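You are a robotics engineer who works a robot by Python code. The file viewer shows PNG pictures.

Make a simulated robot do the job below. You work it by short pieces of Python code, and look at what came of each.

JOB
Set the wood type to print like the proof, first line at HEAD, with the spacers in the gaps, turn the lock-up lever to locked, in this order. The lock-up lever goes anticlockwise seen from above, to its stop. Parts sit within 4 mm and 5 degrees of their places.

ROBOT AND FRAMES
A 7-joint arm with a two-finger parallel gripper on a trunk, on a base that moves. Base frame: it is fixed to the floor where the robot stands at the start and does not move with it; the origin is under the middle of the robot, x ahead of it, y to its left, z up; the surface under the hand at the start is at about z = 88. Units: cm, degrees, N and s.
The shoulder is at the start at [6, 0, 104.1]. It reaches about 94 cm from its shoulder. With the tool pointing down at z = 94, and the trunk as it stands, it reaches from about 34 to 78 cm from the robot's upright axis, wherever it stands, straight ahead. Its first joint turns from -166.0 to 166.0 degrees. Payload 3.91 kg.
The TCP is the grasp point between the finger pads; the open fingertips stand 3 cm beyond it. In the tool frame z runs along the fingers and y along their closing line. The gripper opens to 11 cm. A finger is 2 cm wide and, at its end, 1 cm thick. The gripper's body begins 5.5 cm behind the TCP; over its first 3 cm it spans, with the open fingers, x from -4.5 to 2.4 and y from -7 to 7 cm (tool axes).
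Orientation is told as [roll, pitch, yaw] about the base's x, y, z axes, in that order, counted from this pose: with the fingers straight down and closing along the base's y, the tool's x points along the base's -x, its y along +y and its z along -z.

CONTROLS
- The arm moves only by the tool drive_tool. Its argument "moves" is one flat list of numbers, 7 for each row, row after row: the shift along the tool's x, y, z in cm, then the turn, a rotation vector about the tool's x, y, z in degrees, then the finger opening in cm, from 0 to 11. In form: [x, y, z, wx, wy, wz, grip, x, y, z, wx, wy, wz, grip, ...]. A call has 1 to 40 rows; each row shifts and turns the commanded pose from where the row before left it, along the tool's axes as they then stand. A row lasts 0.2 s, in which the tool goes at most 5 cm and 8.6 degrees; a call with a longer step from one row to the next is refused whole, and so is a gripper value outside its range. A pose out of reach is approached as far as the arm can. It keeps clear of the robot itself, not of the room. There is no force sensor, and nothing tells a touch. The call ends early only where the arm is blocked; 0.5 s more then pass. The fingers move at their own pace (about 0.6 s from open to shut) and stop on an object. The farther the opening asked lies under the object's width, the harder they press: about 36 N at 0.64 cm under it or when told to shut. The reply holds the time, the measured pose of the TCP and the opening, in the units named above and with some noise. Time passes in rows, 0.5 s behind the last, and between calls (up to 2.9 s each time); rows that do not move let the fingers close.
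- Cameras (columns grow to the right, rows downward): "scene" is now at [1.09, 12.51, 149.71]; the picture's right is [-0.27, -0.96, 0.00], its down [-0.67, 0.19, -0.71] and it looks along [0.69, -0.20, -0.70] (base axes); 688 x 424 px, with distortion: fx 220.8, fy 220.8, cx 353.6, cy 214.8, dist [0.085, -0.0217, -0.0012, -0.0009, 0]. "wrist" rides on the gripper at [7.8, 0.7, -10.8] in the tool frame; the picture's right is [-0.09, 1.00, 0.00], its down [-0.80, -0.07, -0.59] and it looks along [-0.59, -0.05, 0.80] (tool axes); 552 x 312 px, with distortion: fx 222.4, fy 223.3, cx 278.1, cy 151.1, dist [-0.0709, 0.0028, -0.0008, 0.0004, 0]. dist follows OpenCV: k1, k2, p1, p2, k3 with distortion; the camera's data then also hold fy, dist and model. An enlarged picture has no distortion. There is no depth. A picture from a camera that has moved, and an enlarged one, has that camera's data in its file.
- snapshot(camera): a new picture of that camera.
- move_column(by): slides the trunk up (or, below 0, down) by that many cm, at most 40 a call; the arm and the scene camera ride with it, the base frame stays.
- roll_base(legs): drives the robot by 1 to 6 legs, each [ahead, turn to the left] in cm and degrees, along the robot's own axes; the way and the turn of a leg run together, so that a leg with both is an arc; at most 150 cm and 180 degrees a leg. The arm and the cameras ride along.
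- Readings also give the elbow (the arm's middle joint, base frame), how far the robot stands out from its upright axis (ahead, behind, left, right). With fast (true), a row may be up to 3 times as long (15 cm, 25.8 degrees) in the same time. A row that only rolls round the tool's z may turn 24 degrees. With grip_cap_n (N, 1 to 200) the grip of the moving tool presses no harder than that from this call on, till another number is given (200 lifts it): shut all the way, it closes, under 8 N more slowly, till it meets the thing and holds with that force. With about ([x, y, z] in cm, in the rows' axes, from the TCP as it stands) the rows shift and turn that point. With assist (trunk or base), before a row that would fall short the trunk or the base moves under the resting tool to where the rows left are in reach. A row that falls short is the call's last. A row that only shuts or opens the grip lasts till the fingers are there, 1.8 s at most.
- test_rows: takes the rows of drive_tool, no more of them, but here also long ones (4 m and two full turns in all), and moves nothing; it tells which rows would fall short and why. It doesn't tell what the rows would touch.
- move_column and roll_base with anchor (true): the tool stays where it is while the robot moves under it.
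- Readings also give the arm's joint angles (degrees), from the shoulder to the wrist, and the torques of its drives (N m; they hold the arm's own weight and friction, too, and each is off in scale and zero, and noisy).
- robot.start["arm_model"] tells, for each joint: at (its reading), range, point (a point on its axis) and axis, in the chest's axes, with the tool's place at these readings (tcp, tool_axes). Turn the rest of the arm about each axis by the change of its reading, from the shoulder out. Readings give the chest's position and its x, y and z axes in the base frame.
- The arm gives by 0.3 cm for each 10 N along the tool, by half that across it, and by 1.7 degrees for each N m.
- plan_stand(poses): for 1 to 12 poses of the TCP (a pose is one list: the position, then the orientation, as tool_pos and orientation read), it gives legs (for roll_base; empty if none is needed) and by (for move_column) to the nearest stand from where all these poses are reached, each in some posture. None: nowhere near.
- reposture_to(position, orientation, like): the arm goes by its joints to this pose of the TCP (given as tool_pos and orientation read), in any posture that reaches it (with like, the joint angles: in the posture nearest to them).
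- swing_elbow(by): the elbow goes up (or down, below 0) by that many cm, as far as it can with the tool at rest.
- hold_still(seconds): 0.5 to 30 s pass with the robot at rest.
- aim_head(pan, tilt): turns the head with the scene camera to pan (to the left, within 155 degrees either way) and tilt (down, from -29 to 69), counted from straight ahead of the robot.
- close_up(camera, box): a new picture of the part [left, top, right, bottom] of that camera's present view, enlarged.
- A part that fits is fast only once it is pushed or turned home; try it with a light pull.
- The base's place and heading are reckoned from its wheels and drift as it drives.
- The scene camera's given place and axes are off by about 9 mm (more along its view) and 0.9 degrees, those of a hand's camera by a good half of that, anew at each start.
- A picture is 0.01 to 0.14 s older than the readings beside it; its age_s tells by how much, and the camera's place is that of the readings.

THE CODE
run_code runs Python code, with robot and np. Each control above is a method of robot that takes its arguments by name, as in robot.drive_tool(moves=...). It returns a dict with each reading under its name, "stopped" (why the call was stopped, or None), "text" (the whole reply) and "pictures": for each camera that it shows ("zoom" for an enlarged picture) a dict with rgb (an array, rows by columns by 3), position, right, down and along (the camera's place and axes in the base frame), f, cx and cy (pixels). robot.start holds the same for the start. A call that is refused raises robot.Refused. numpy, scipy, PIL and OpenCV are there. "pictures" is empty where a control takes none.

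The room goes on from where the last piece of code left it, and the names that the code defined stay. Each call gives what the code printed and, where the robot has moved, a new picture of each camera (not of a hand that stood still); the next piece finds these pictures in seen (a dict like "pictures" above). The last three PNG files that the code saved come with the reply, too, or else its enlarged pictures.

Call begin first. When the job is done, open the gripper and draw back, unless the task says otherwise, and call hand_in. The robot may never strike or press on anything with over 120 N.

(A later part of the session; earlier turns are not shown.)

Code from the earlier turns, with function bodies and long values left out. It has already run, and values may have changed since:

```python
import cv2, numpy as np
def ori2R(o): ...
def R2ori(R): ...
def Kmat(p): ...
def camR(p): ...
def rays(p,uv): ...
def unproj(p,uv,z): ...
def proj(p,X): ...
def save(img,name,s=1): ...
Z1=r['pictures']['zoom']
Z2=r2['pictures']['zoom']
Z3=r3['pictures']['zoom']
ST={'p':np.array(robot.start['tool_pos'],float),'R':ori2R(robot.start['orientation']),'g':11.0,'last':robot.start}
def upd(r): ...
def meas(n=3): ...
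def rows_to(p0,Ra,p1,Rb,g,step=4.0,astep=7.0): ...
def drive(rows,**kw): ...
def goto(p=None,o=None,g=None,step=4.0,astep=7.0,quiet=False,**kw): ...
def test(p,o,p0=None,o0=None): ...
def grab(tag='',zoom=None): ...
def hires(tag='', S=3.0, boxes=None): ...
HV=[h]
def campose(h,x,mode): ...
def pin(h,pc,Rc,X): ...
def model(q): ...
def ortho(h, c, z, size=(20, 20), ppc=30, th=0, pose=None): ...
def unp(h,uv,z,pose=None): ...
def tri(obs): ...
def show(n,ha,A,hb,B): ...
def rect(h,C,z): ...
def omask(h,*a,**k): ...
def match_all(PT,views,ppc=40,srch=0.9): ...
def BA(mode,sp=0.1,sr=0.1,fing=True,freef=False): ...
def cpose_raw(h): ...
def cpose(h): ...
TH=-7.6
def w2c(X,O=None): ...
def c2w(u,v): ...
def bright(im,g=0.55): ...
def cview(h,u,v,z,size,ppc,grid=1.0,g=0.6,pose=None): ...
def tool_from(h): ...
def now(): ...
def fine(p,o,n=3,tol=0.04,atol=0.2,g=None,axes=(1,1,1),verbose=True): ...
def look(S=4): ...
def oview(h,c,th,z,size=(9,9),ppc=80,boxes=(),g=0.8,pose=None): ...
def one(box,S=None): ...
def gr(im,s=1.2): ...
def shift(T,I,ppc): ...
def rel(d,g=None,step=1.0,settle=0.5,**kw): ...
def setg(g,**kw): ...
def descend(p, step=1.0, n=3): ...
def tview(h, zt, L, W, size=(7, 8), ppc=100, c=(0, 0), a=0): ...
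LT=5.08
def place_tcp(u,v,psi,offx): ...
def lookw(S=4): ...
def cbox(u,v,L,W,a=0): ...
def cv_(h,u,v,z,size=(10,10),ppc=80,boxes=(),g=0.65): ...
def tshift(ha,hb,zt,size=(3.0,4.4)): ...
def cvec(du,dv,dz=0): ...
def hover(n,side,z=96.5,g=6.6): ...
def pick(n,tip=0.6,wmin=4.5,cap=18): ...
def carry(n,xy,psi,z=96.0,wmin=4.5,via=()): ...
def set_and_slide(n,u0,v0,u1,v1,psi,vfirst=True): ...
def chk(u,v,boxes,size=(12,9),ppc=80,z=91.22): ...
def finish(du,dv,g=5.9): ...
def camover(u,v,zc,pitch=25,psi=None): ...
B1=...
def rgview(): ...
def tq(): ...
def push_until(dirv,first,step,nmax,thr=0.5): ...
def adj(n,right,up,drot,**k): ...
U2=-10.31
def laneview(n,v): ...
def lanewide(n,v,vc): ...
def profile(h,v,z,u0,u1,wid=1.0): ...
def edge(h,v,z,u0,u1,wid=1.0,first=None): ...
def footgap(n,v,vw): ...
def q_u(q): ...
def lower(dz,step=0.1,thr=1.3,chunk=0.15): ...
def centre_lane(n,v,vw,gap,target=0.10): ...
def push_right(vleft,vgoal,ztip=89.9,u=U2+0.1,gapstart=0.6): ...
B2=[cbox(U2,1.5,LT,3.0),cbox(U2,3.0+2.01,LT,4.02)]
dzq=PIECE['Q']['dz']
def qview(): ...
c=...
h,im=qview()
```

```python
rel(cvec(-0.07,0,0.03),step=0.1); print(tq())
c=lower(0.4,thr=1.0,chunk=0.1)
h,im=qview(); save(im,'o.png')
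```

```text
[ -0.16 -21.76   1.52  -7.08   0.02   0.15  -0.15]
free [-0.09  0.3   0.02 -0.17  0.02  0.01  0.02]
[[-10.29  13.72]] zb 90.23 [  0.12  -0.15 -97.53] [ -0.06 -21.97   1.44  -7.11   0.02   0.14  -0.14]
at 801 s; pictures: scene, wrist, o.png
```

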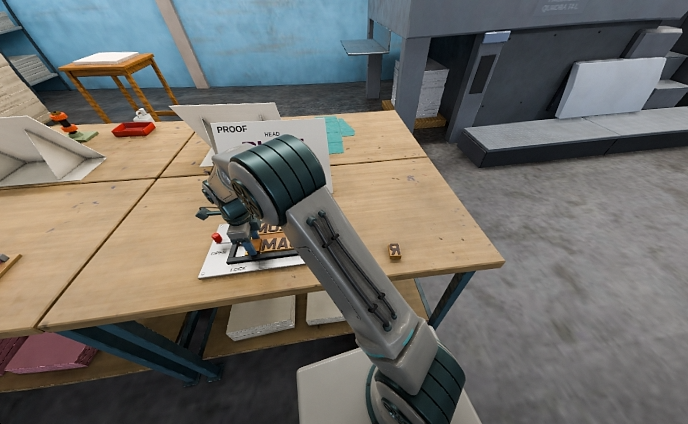

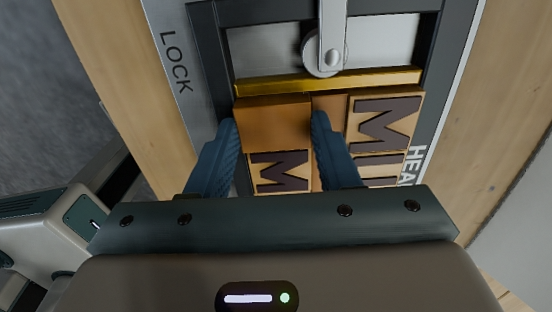

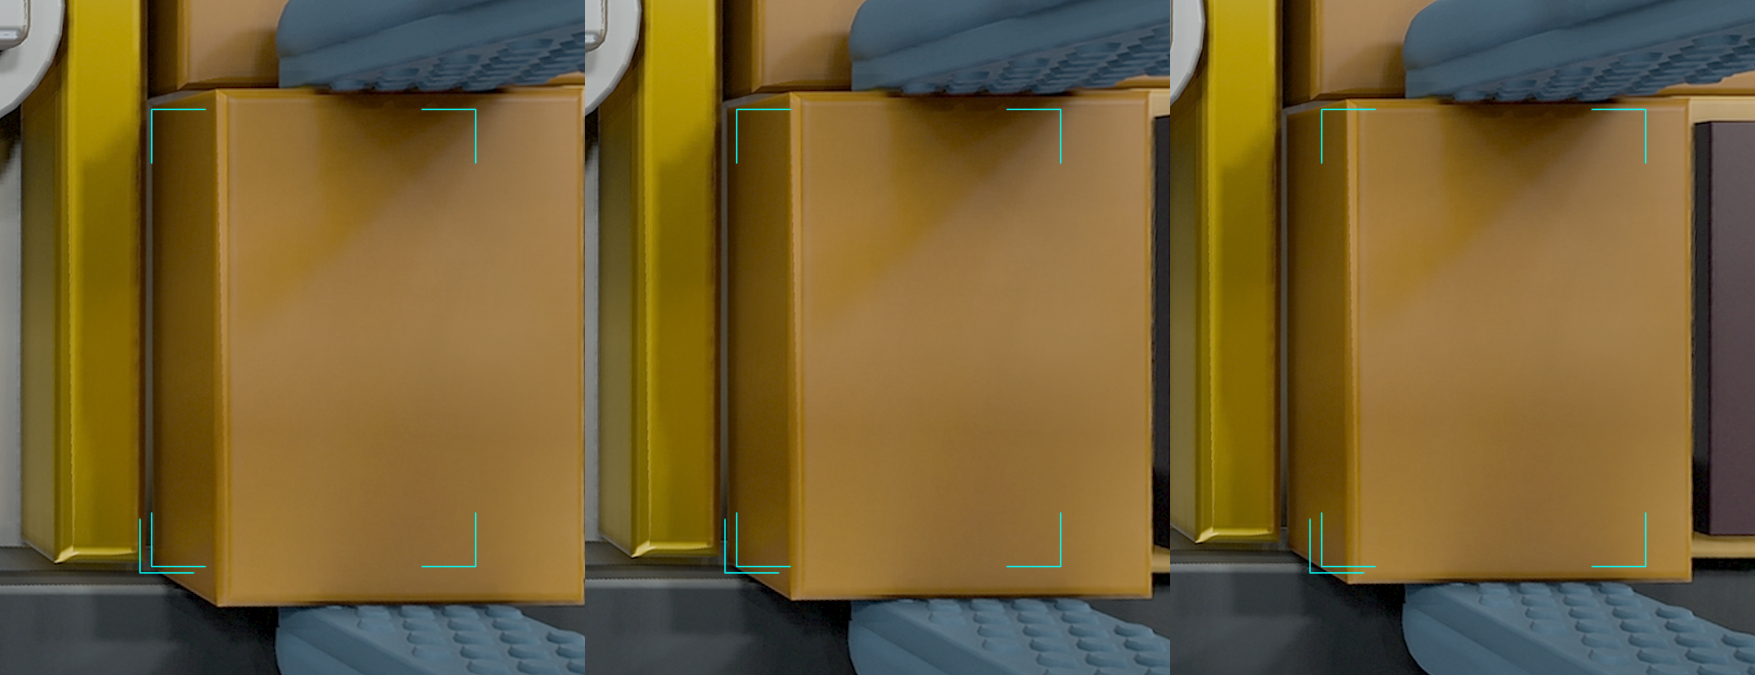

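```python
c=lower(0.7,thr=1.0,chunk=0.1)
q,R=now(); print('zb',q[2]-dzq)
if c is not None: rel([0,0,0.13],step=0.1)
setg(5.7); rel([0,0,2],step=0.6); rel([0,0,2],step=2)
goto([*c2w(-3,8),100],[0,10,-50],g=11,quiet=True)
camover(-3.5,9,116,pitch=25)
h=hires(S=4,boxes=[[x,y,x+138,y+78] for y in (0,65,130) for x in (120,245,370)])
BALL=B1+[cbox(-5.1-1.27,7.75,2.53,15.45)]+B2+[cbox(U2,7.02+2.415,LT,4.83),cbox(U2,11.85+1.8,LT,3.6)]
save(cv_(h,-6.5,12,91.0,(34,18),50,[],g=0.75),'o.png'); hk1=h
```

```text
contact after 0.50 [ 0.43  1.7  -0.09  1.39 -0.1   0.26  0.01]
zb 89.75794464873753
width 5.68
tcp [ 61.7   24.45 102.87]
at 817 s; pictures: scene, wrist, o.png
```

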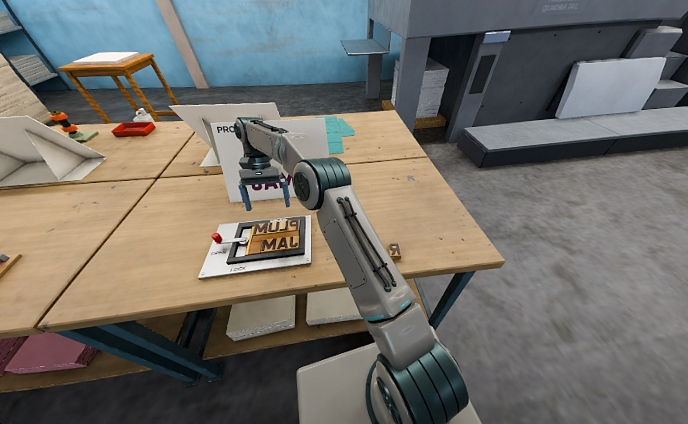

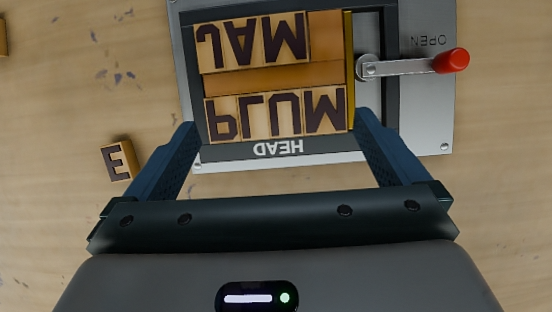

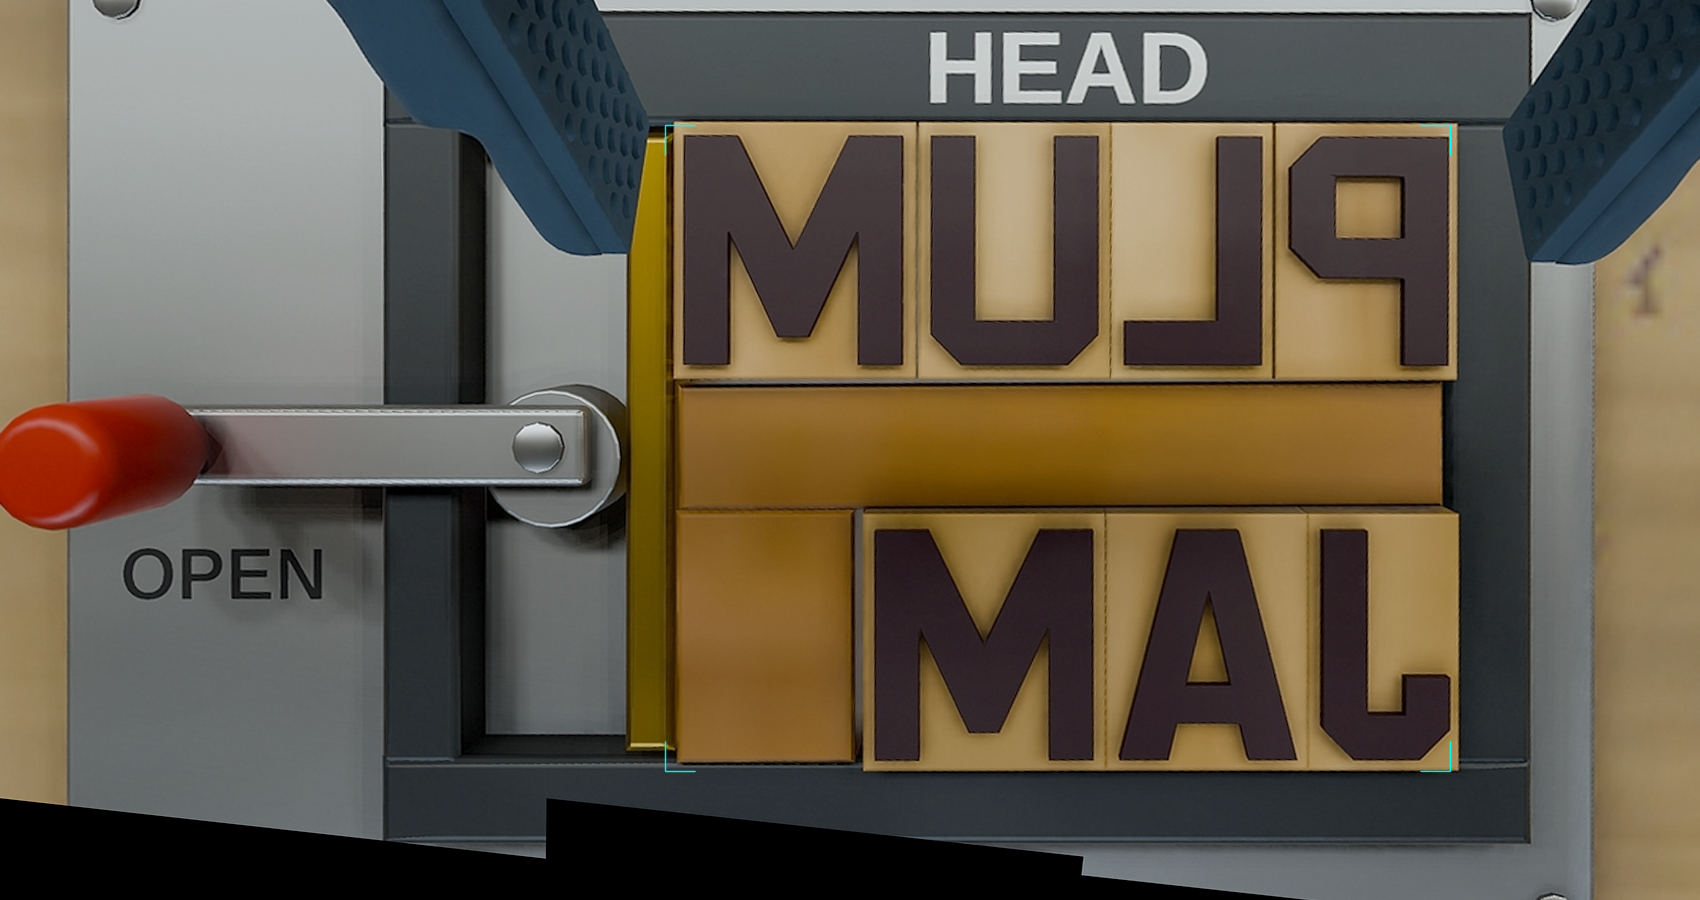

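```python
print('knob top',tri([(HV[1],(1238,122)),(HV[4],(1471,419))]))
kt=tri([(HV[1],(1238,122)),(HV[4],(1471,419))])[0]; PV=np.array([57.48,35.24]); print(w2c(kt),w2c(PV),np.linalg.norm(kt[:2]-PV))
goto([*c2w(-6.47,25.5),103],[0,0,TH-90],g=5,step=3,quiet=True); robot.hold_still(seconds=1)
h=hires(S=4,boxes=[[x,y,x+138,y+78] for y in (30,80,130) for x in (145,270)]); hk2=h
save(h['rgb'][250:1000,750:1900],'h.png')
save(np.hstack([cv_(h,-6.47,23,z,(13,7),60,[cbox(-6.47,25.5,2,2),cbox(-6.47,18.15,1,1)]) for z in (kt[2],91.45)]),'o.png')
```

```text
knob top (array([58.36, 42.35, 94.68]), np.float64(0.038358304731217895))
[[-6.53 25.32]] [[-6.46 18.15]] 7.163198531256536
at 822 s; pictures: scene, wrist, h.png, o.png
```

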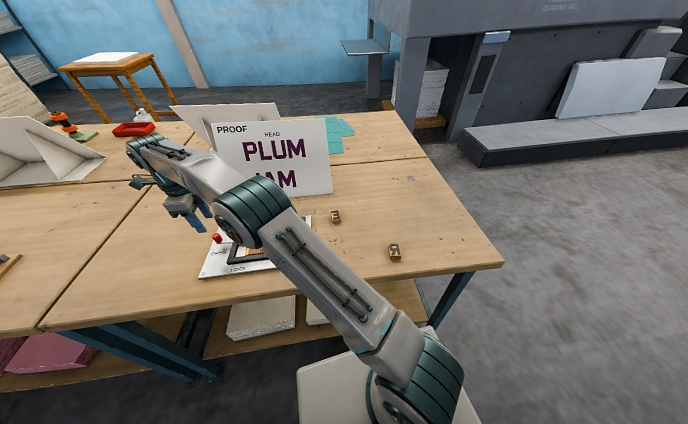

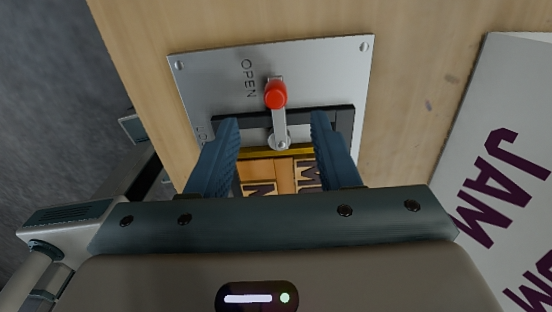

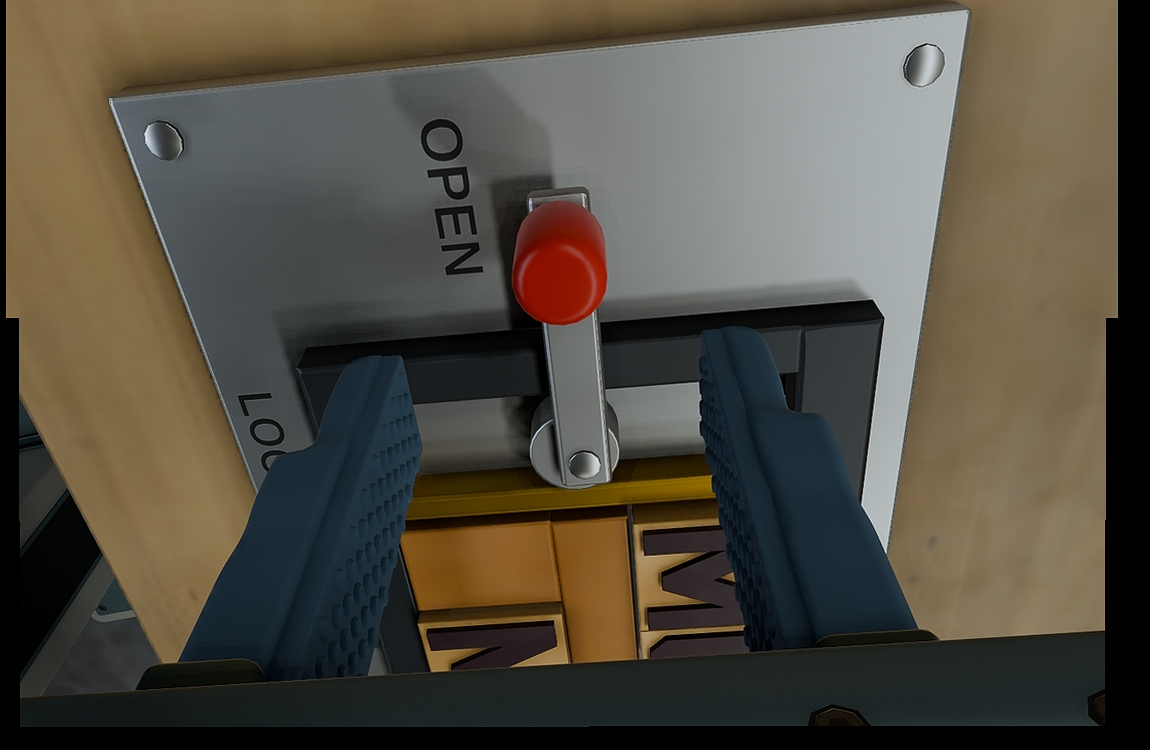

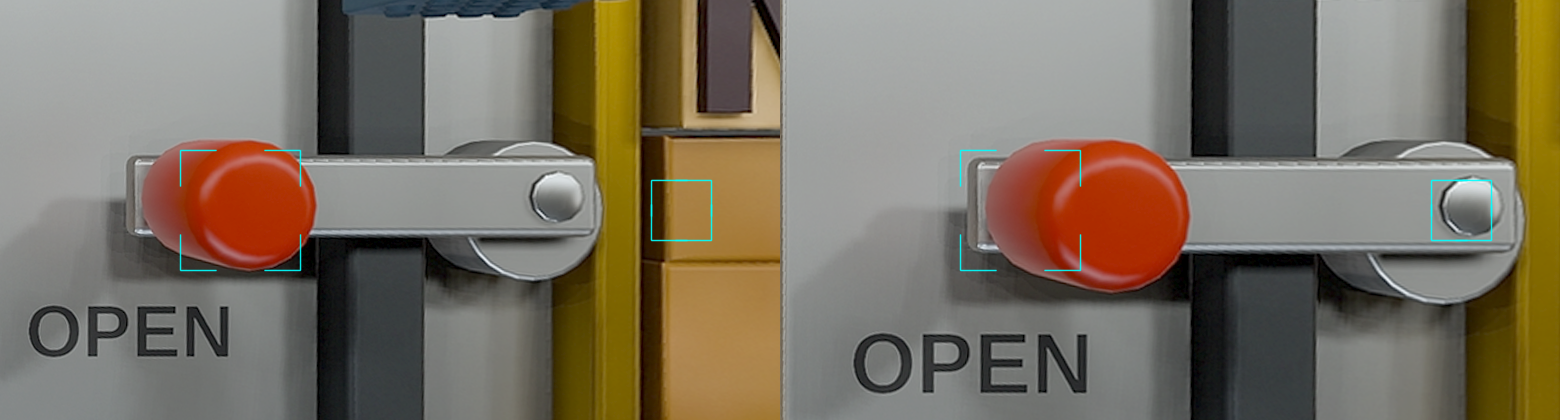

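```python
PV=c2w(-6.44,18.1); RK=7.1
a0=TH+90
kxy=PV+RK*np.array([np.cos(np.radians(a0)),np.sin(np.radians(a0))])
goto([*kxy,99.5],g=3.6,quiet=True); robot.hold_still(seconds=0.5)
e=descend([*kxy,95.3],step=0.7,n=3); OFF=e-ST['p']
setg(2.5,grip_cap_n=20)
T0=tq(); print(T0,ST['last']['joint angles'])
def arc(deg,step=2.5):
    global ANG
    n=int(np.ceil(abs(deg-ANG)/step-1e-9)); rows=[]; p=ST['p']; R=ST['R']
    for a in np.linspace(ANG,deg,n+1)[1:]:
        pn=np.r_[PV+RK*np.array([np.cos(np.radians(a0+a)),np.sin(np.radians(a0+a))]),95.3]-OFF; Rn=ori2R([0,0,TH-90+a])
        rows+=rows_to(p,R,pn,Rn,ST['g']); p,R=pn,Rn
    drive(rows); ST['p']=p; ST['R']=R; ANG=deg
    q,Rm=now(); d=q[:2]-PV; dt=tq()-T0; F=np.hypot(dt[4]/np.sin(np.radians(ST['last']['joint angles'][5])),dt[5])/0.21
    print('cmd %.1f at %.1f r %.2f z %.2f F~%.1f'%(deg,(np.degrees(np.arctan2(d[1],d[0]))-a0+90)%360-90,np.linalg.norm(d),q[2],F),dt,ST['last']['width']); return F
ANG=0
for a in (5,10,20,30,40,50,60):
    if arc(a)>15: break
h=lookw(); save(cv_(h,-8,19,91.45,(16,16),45),'o.png')
```

```text
descend: est [58.48 42.18 95.29] last [58.55 42.12 95.26] ori [ -0.24  -0.02 -97.8 ] off [ 0.07  0.06 -0.15]
width 2.98
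[ -0.39 -26.08   1.61  -7.97   0.03   0.22  -0.12] [-38.8, 54.4, -0.2, 54.1, 0.4, 71.6, 136.3]
cmd 5.0 at 5.6 r 7.15 z 95.38 F~1.7 [-0.32  0.38  0.63  1.23  0.24  0.24 -0.02] 2.51
cmd 10.0 at 9.6 r 7.17 z 95.28 F~1.8 [-0.13  0.79  0.66  0.57  0.23  0.28 -0.02] 2.51
cmd 20.0 at 20.4 r 7.22 z 95.15 F~0.4 [ 0.36  0.81  0.57  0.12  0.08  0.   -0.02] 2.46
cmd 30.0 at 29.8 r 7.12 z 95.20 F~0.3 [ 0.24  1.45  0.74  0.15  0.02 -0.05 -0.02] 2.46
cmd 40.0 at 39.3 r 7.09 z 95.23 F~1.5 [-0.33  2.17  1.42  1.23  0.21  0.2  -0.03] 2.47
cmd 50.0 at 50.2 r 7.13 z 95.33 F~0.8 [ 0.43  2.67  1.14  0.82 -0.06  0.16  0.  ] 2.46
cmd 60.0 at 59.3 r 7.02 z 95.11 F~1.7 [0.37 3.59 1.31 1.33 0.02 0.36 0.  ] 2.47
at 843 s; pictures: scene, wrist, o.png
```

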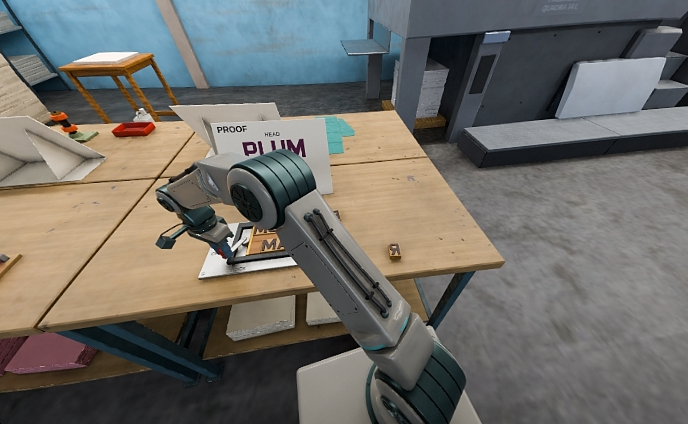

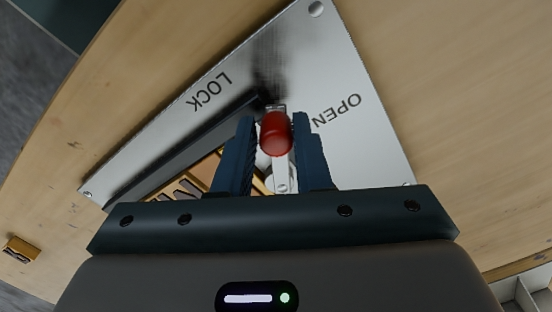

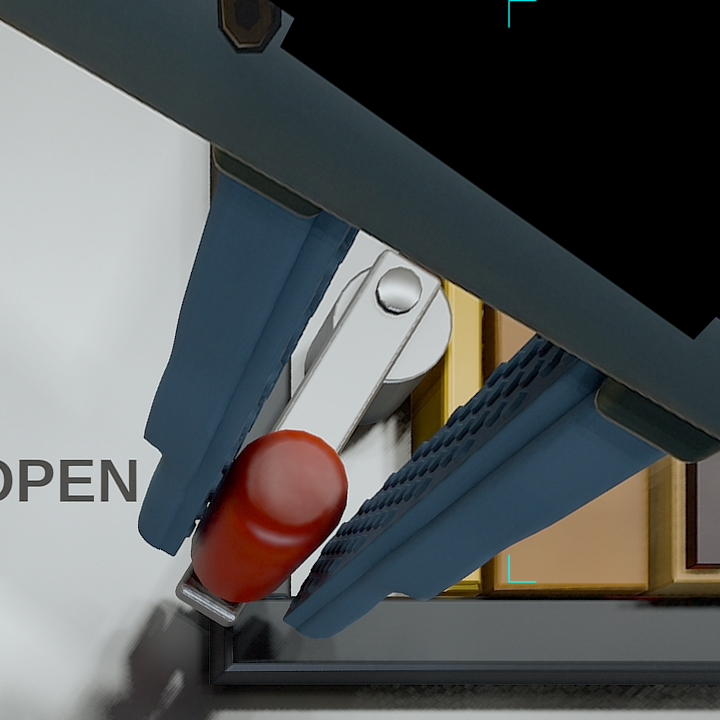

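```python
for a in (68,74,79,83,86,88,90,92,94,96,98,100):
    if arc(a)>9: break
h=lookw(); save(cv_(h,-9,17,91.45,(16,16),45),'o.png')
```

```text
cmd 68.0 at 67.9 r 7.20 z 95.22 F~1.6 [ 0.79  3.9   1.26  1.34 -0.1   0.31 -0.01] 2.47
cmd 74.0 at 74.1 r 7.07 z 95.32 F~1.2 [ 0.52  4.51  1.47  1.36 -0.02  0.26 -0.01] 2.46
cmd 79.0 at 79.4 r 7.19 z 95.33 F~1.6 [ 0.89  4.54  1.38  1.5  -0.15  0.28 -0.02] 2.47
cmd 83.0 at 82.9 r 7.15 z 95.23 F~1.1 [ 0.7   4.63  1.59  1.22 -0.13  0.18 -0.02] 2.46
cmd 86.0 at 85.9 r 7.17 z 95.19 F~0.6 [ 0.34  4.72  1.82  1.11  0.01  0.12 -0.02] 2.46
cmd 88.0 at 88.1 r 7.21 z 95.30 F~0.3 [ 0.75  4.02  2.06  1.33  0.02  0.06 -0.06] 2.46
cmd 90.0 at 90.6 r 7.11 z 95.19 F~0.2 [ 0.47  4.51  1.85  1.13 -0.04  0.01 -0.02] 2.46
cmd 92.0 at 91.0 r 7.10 z 95.33 F~2.6 [ 1.04  3.99  1.6   1.78 -0.14  0.51 -0.04] 2.49
cmd 94.0 at 92.0 r 7.09 z 95.29 F~8.8 [ 2.08  5.22  0.62  3.96 -0.29  1.81 -0.07] 2.56
cmd 96.0 at 92.4 r 7.20 z 95.33 F~12.9 [ 3.51  5.46 -0.57  5.12 -0.61  2.61 -0.08] 2.64
at 856 s; pictures: scene, wrist, o.png
```

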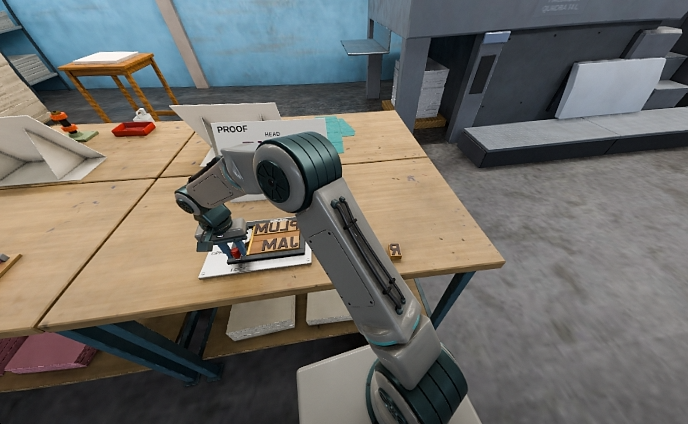

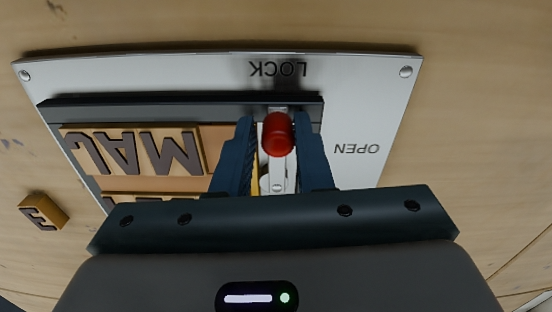

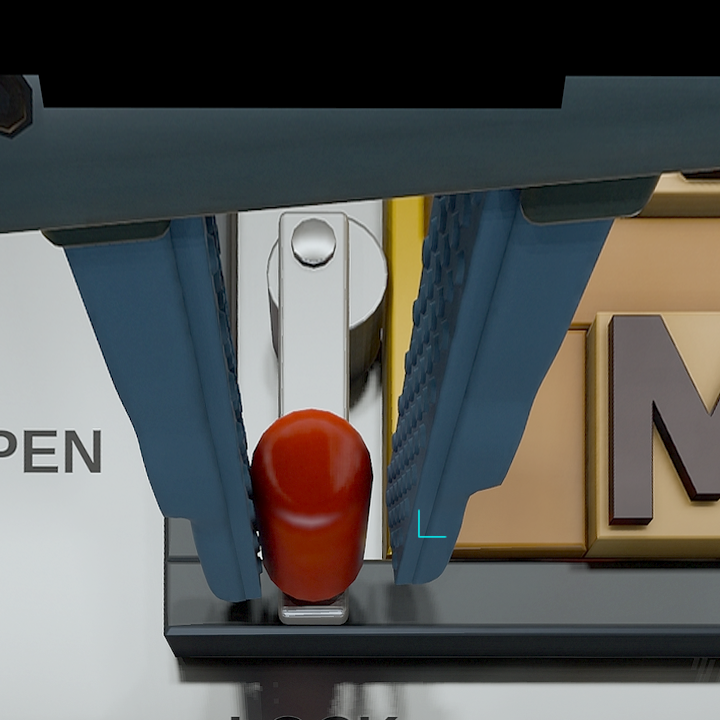

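```python
arc(91.5)
setg(4.6); rel([0,0,5],step=1); rel([0,0,2],step=2)
setg(11)
camover(-9,10,119,pitch=25); robot.hold_still(seconds=3)
h=hires(S=4,boxes=[[x,y,x+138,y+78] for y in (0,65,130) for x in (120,245,370)])
camover(-4,10,119,pitch=25)
hf=hires(S=4,boxes=[[x,y,x+138,y+78] for y in (0,65,130) for x in (120,245,370)])
save(cv_(h,-9,11,91.4,(28,20),45,[],g=0.75),'o1.png')
save(cv_(hf,-6.5,9,91.18,(22,15),70,B1+[cbox(-5.1-1.27,7.75,2.53,15.45)]+B2+[cbox(U2+0.08,7.02+2.415,LT,4.83),cbox(U2+0.08,11.85+1.8,LT,3.6)],g=0.75),'o.png')
```

```text
cmd 91.5 at 91.6 r 7.26 z 95.37 F~3.5 [ 1.95  4.9   0.71  1.41 -0.48  0.46 -0.03] 2.51
width 4.64
width 10.98
tcp [ 56.38  26.16 105.87]
tcp [ 61.34  25.5  105.87]
at 872 s; pictures: scene, wrist, o1.png, o.png
```

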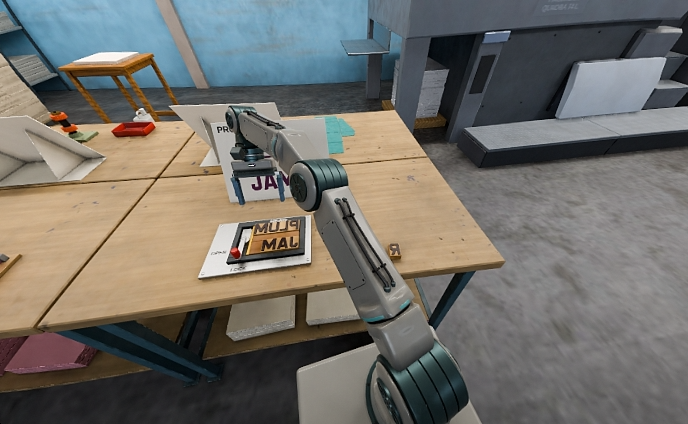

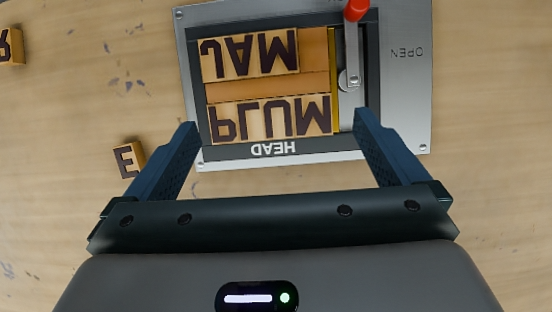

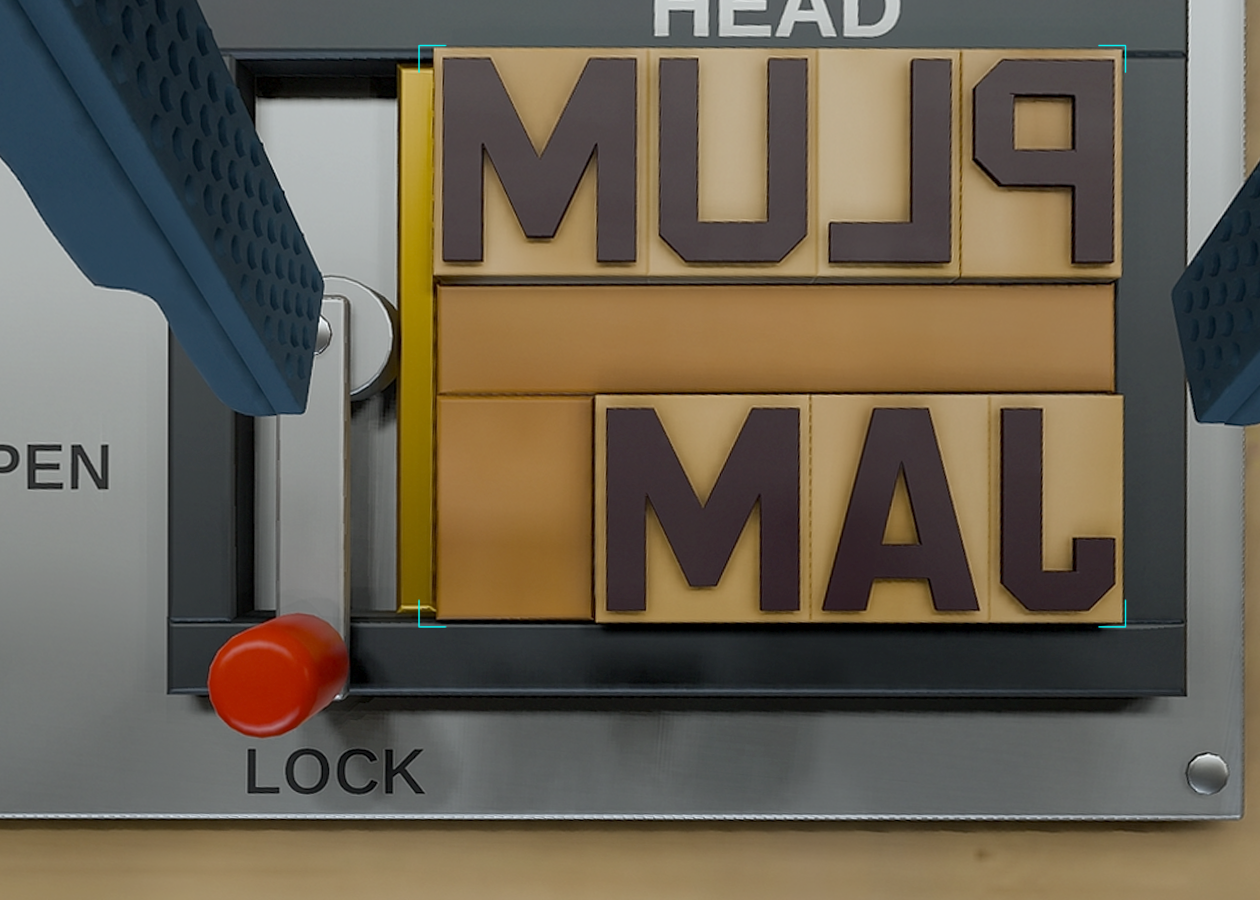

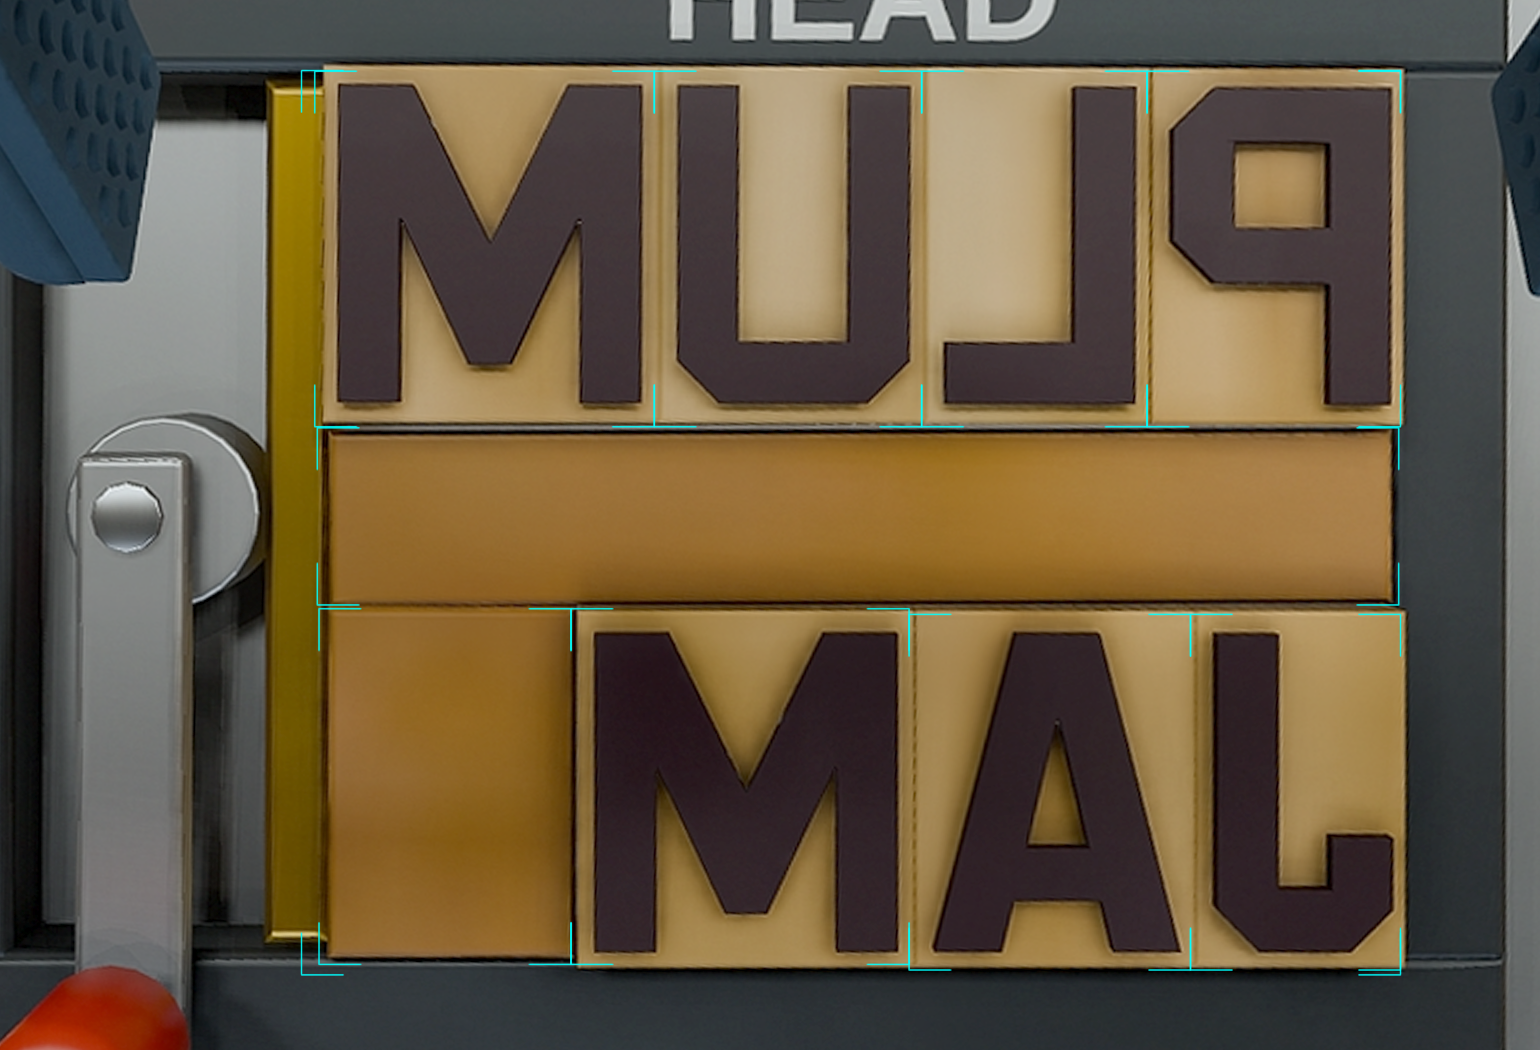

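```python
goto([52,15,114],[0,5,0],step=3,quiet=True)
goto([40.3,-24.6,119],[0,0,0],g=11,step=3)
robot.hold_still(seconds=3)
a=robot.close_up(camera='scene',box=[190,195,330,295])['pictures']['zoom']
b=robot.close_up(camera='scene',box=[310,170,450,270])['pictures']['zoom']
c=robot.close_up(camera='scene',box=[190,110,350,220])['pictures']['zoom']
save(np.vstack([np.hstack([Z1['rgb'],a['rgb']]),np.hstack([Z2['rgb'],b['rgb']]),np.hstack([Z3['rgb'],c['rgb']])]),'o.png')
```

```text
cmd [ 40.3 -24.6 119. ] [0. 0. 0.] | got [40.19, -24.36, 119.02] [0.0, 0.2, 0.0] w 10.98 t 876.8
at 880 s; pictures: scene, wrist, o.png
```

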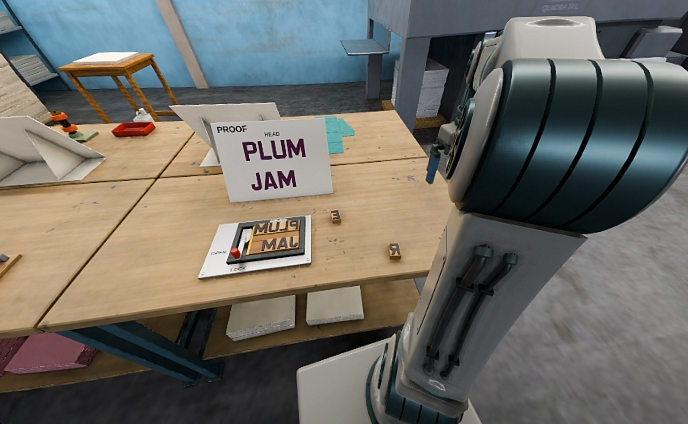

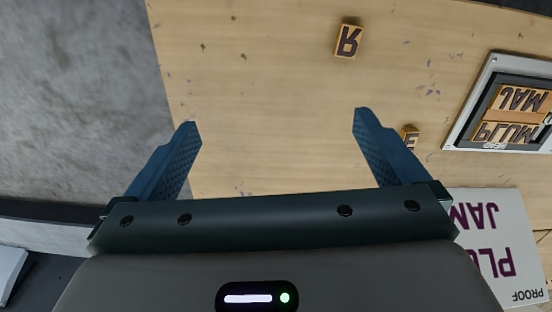

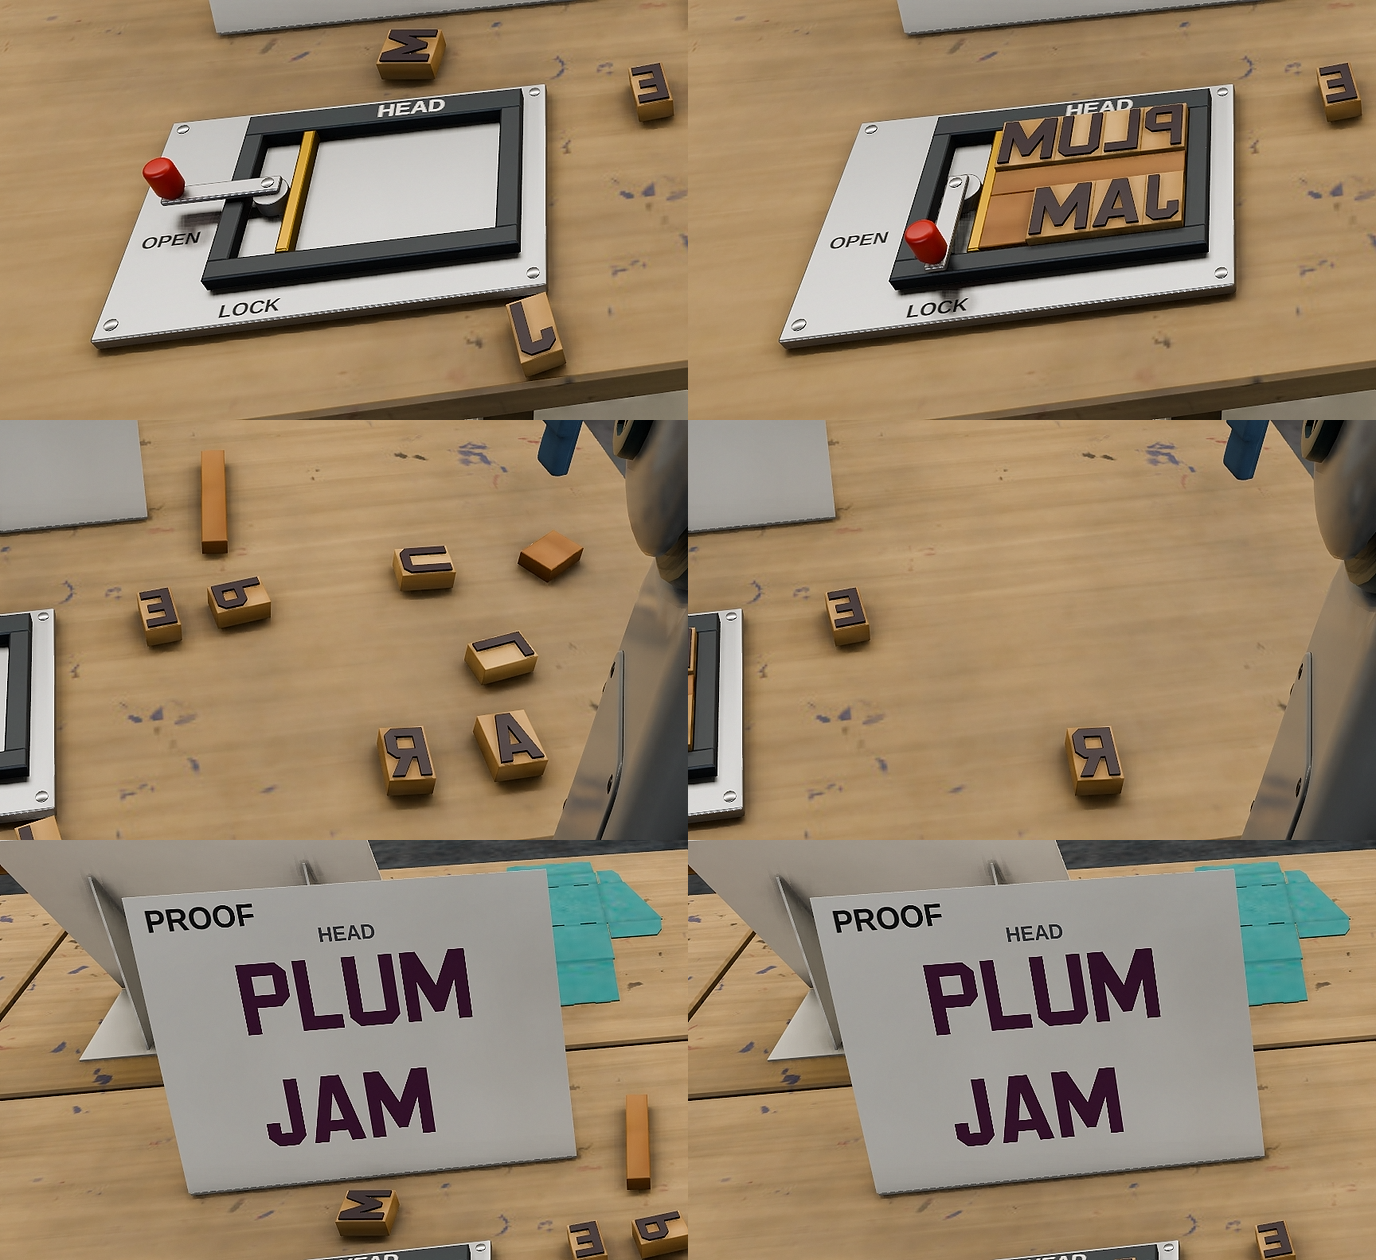

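Request:
hand_in()

```text
Handed in.
```

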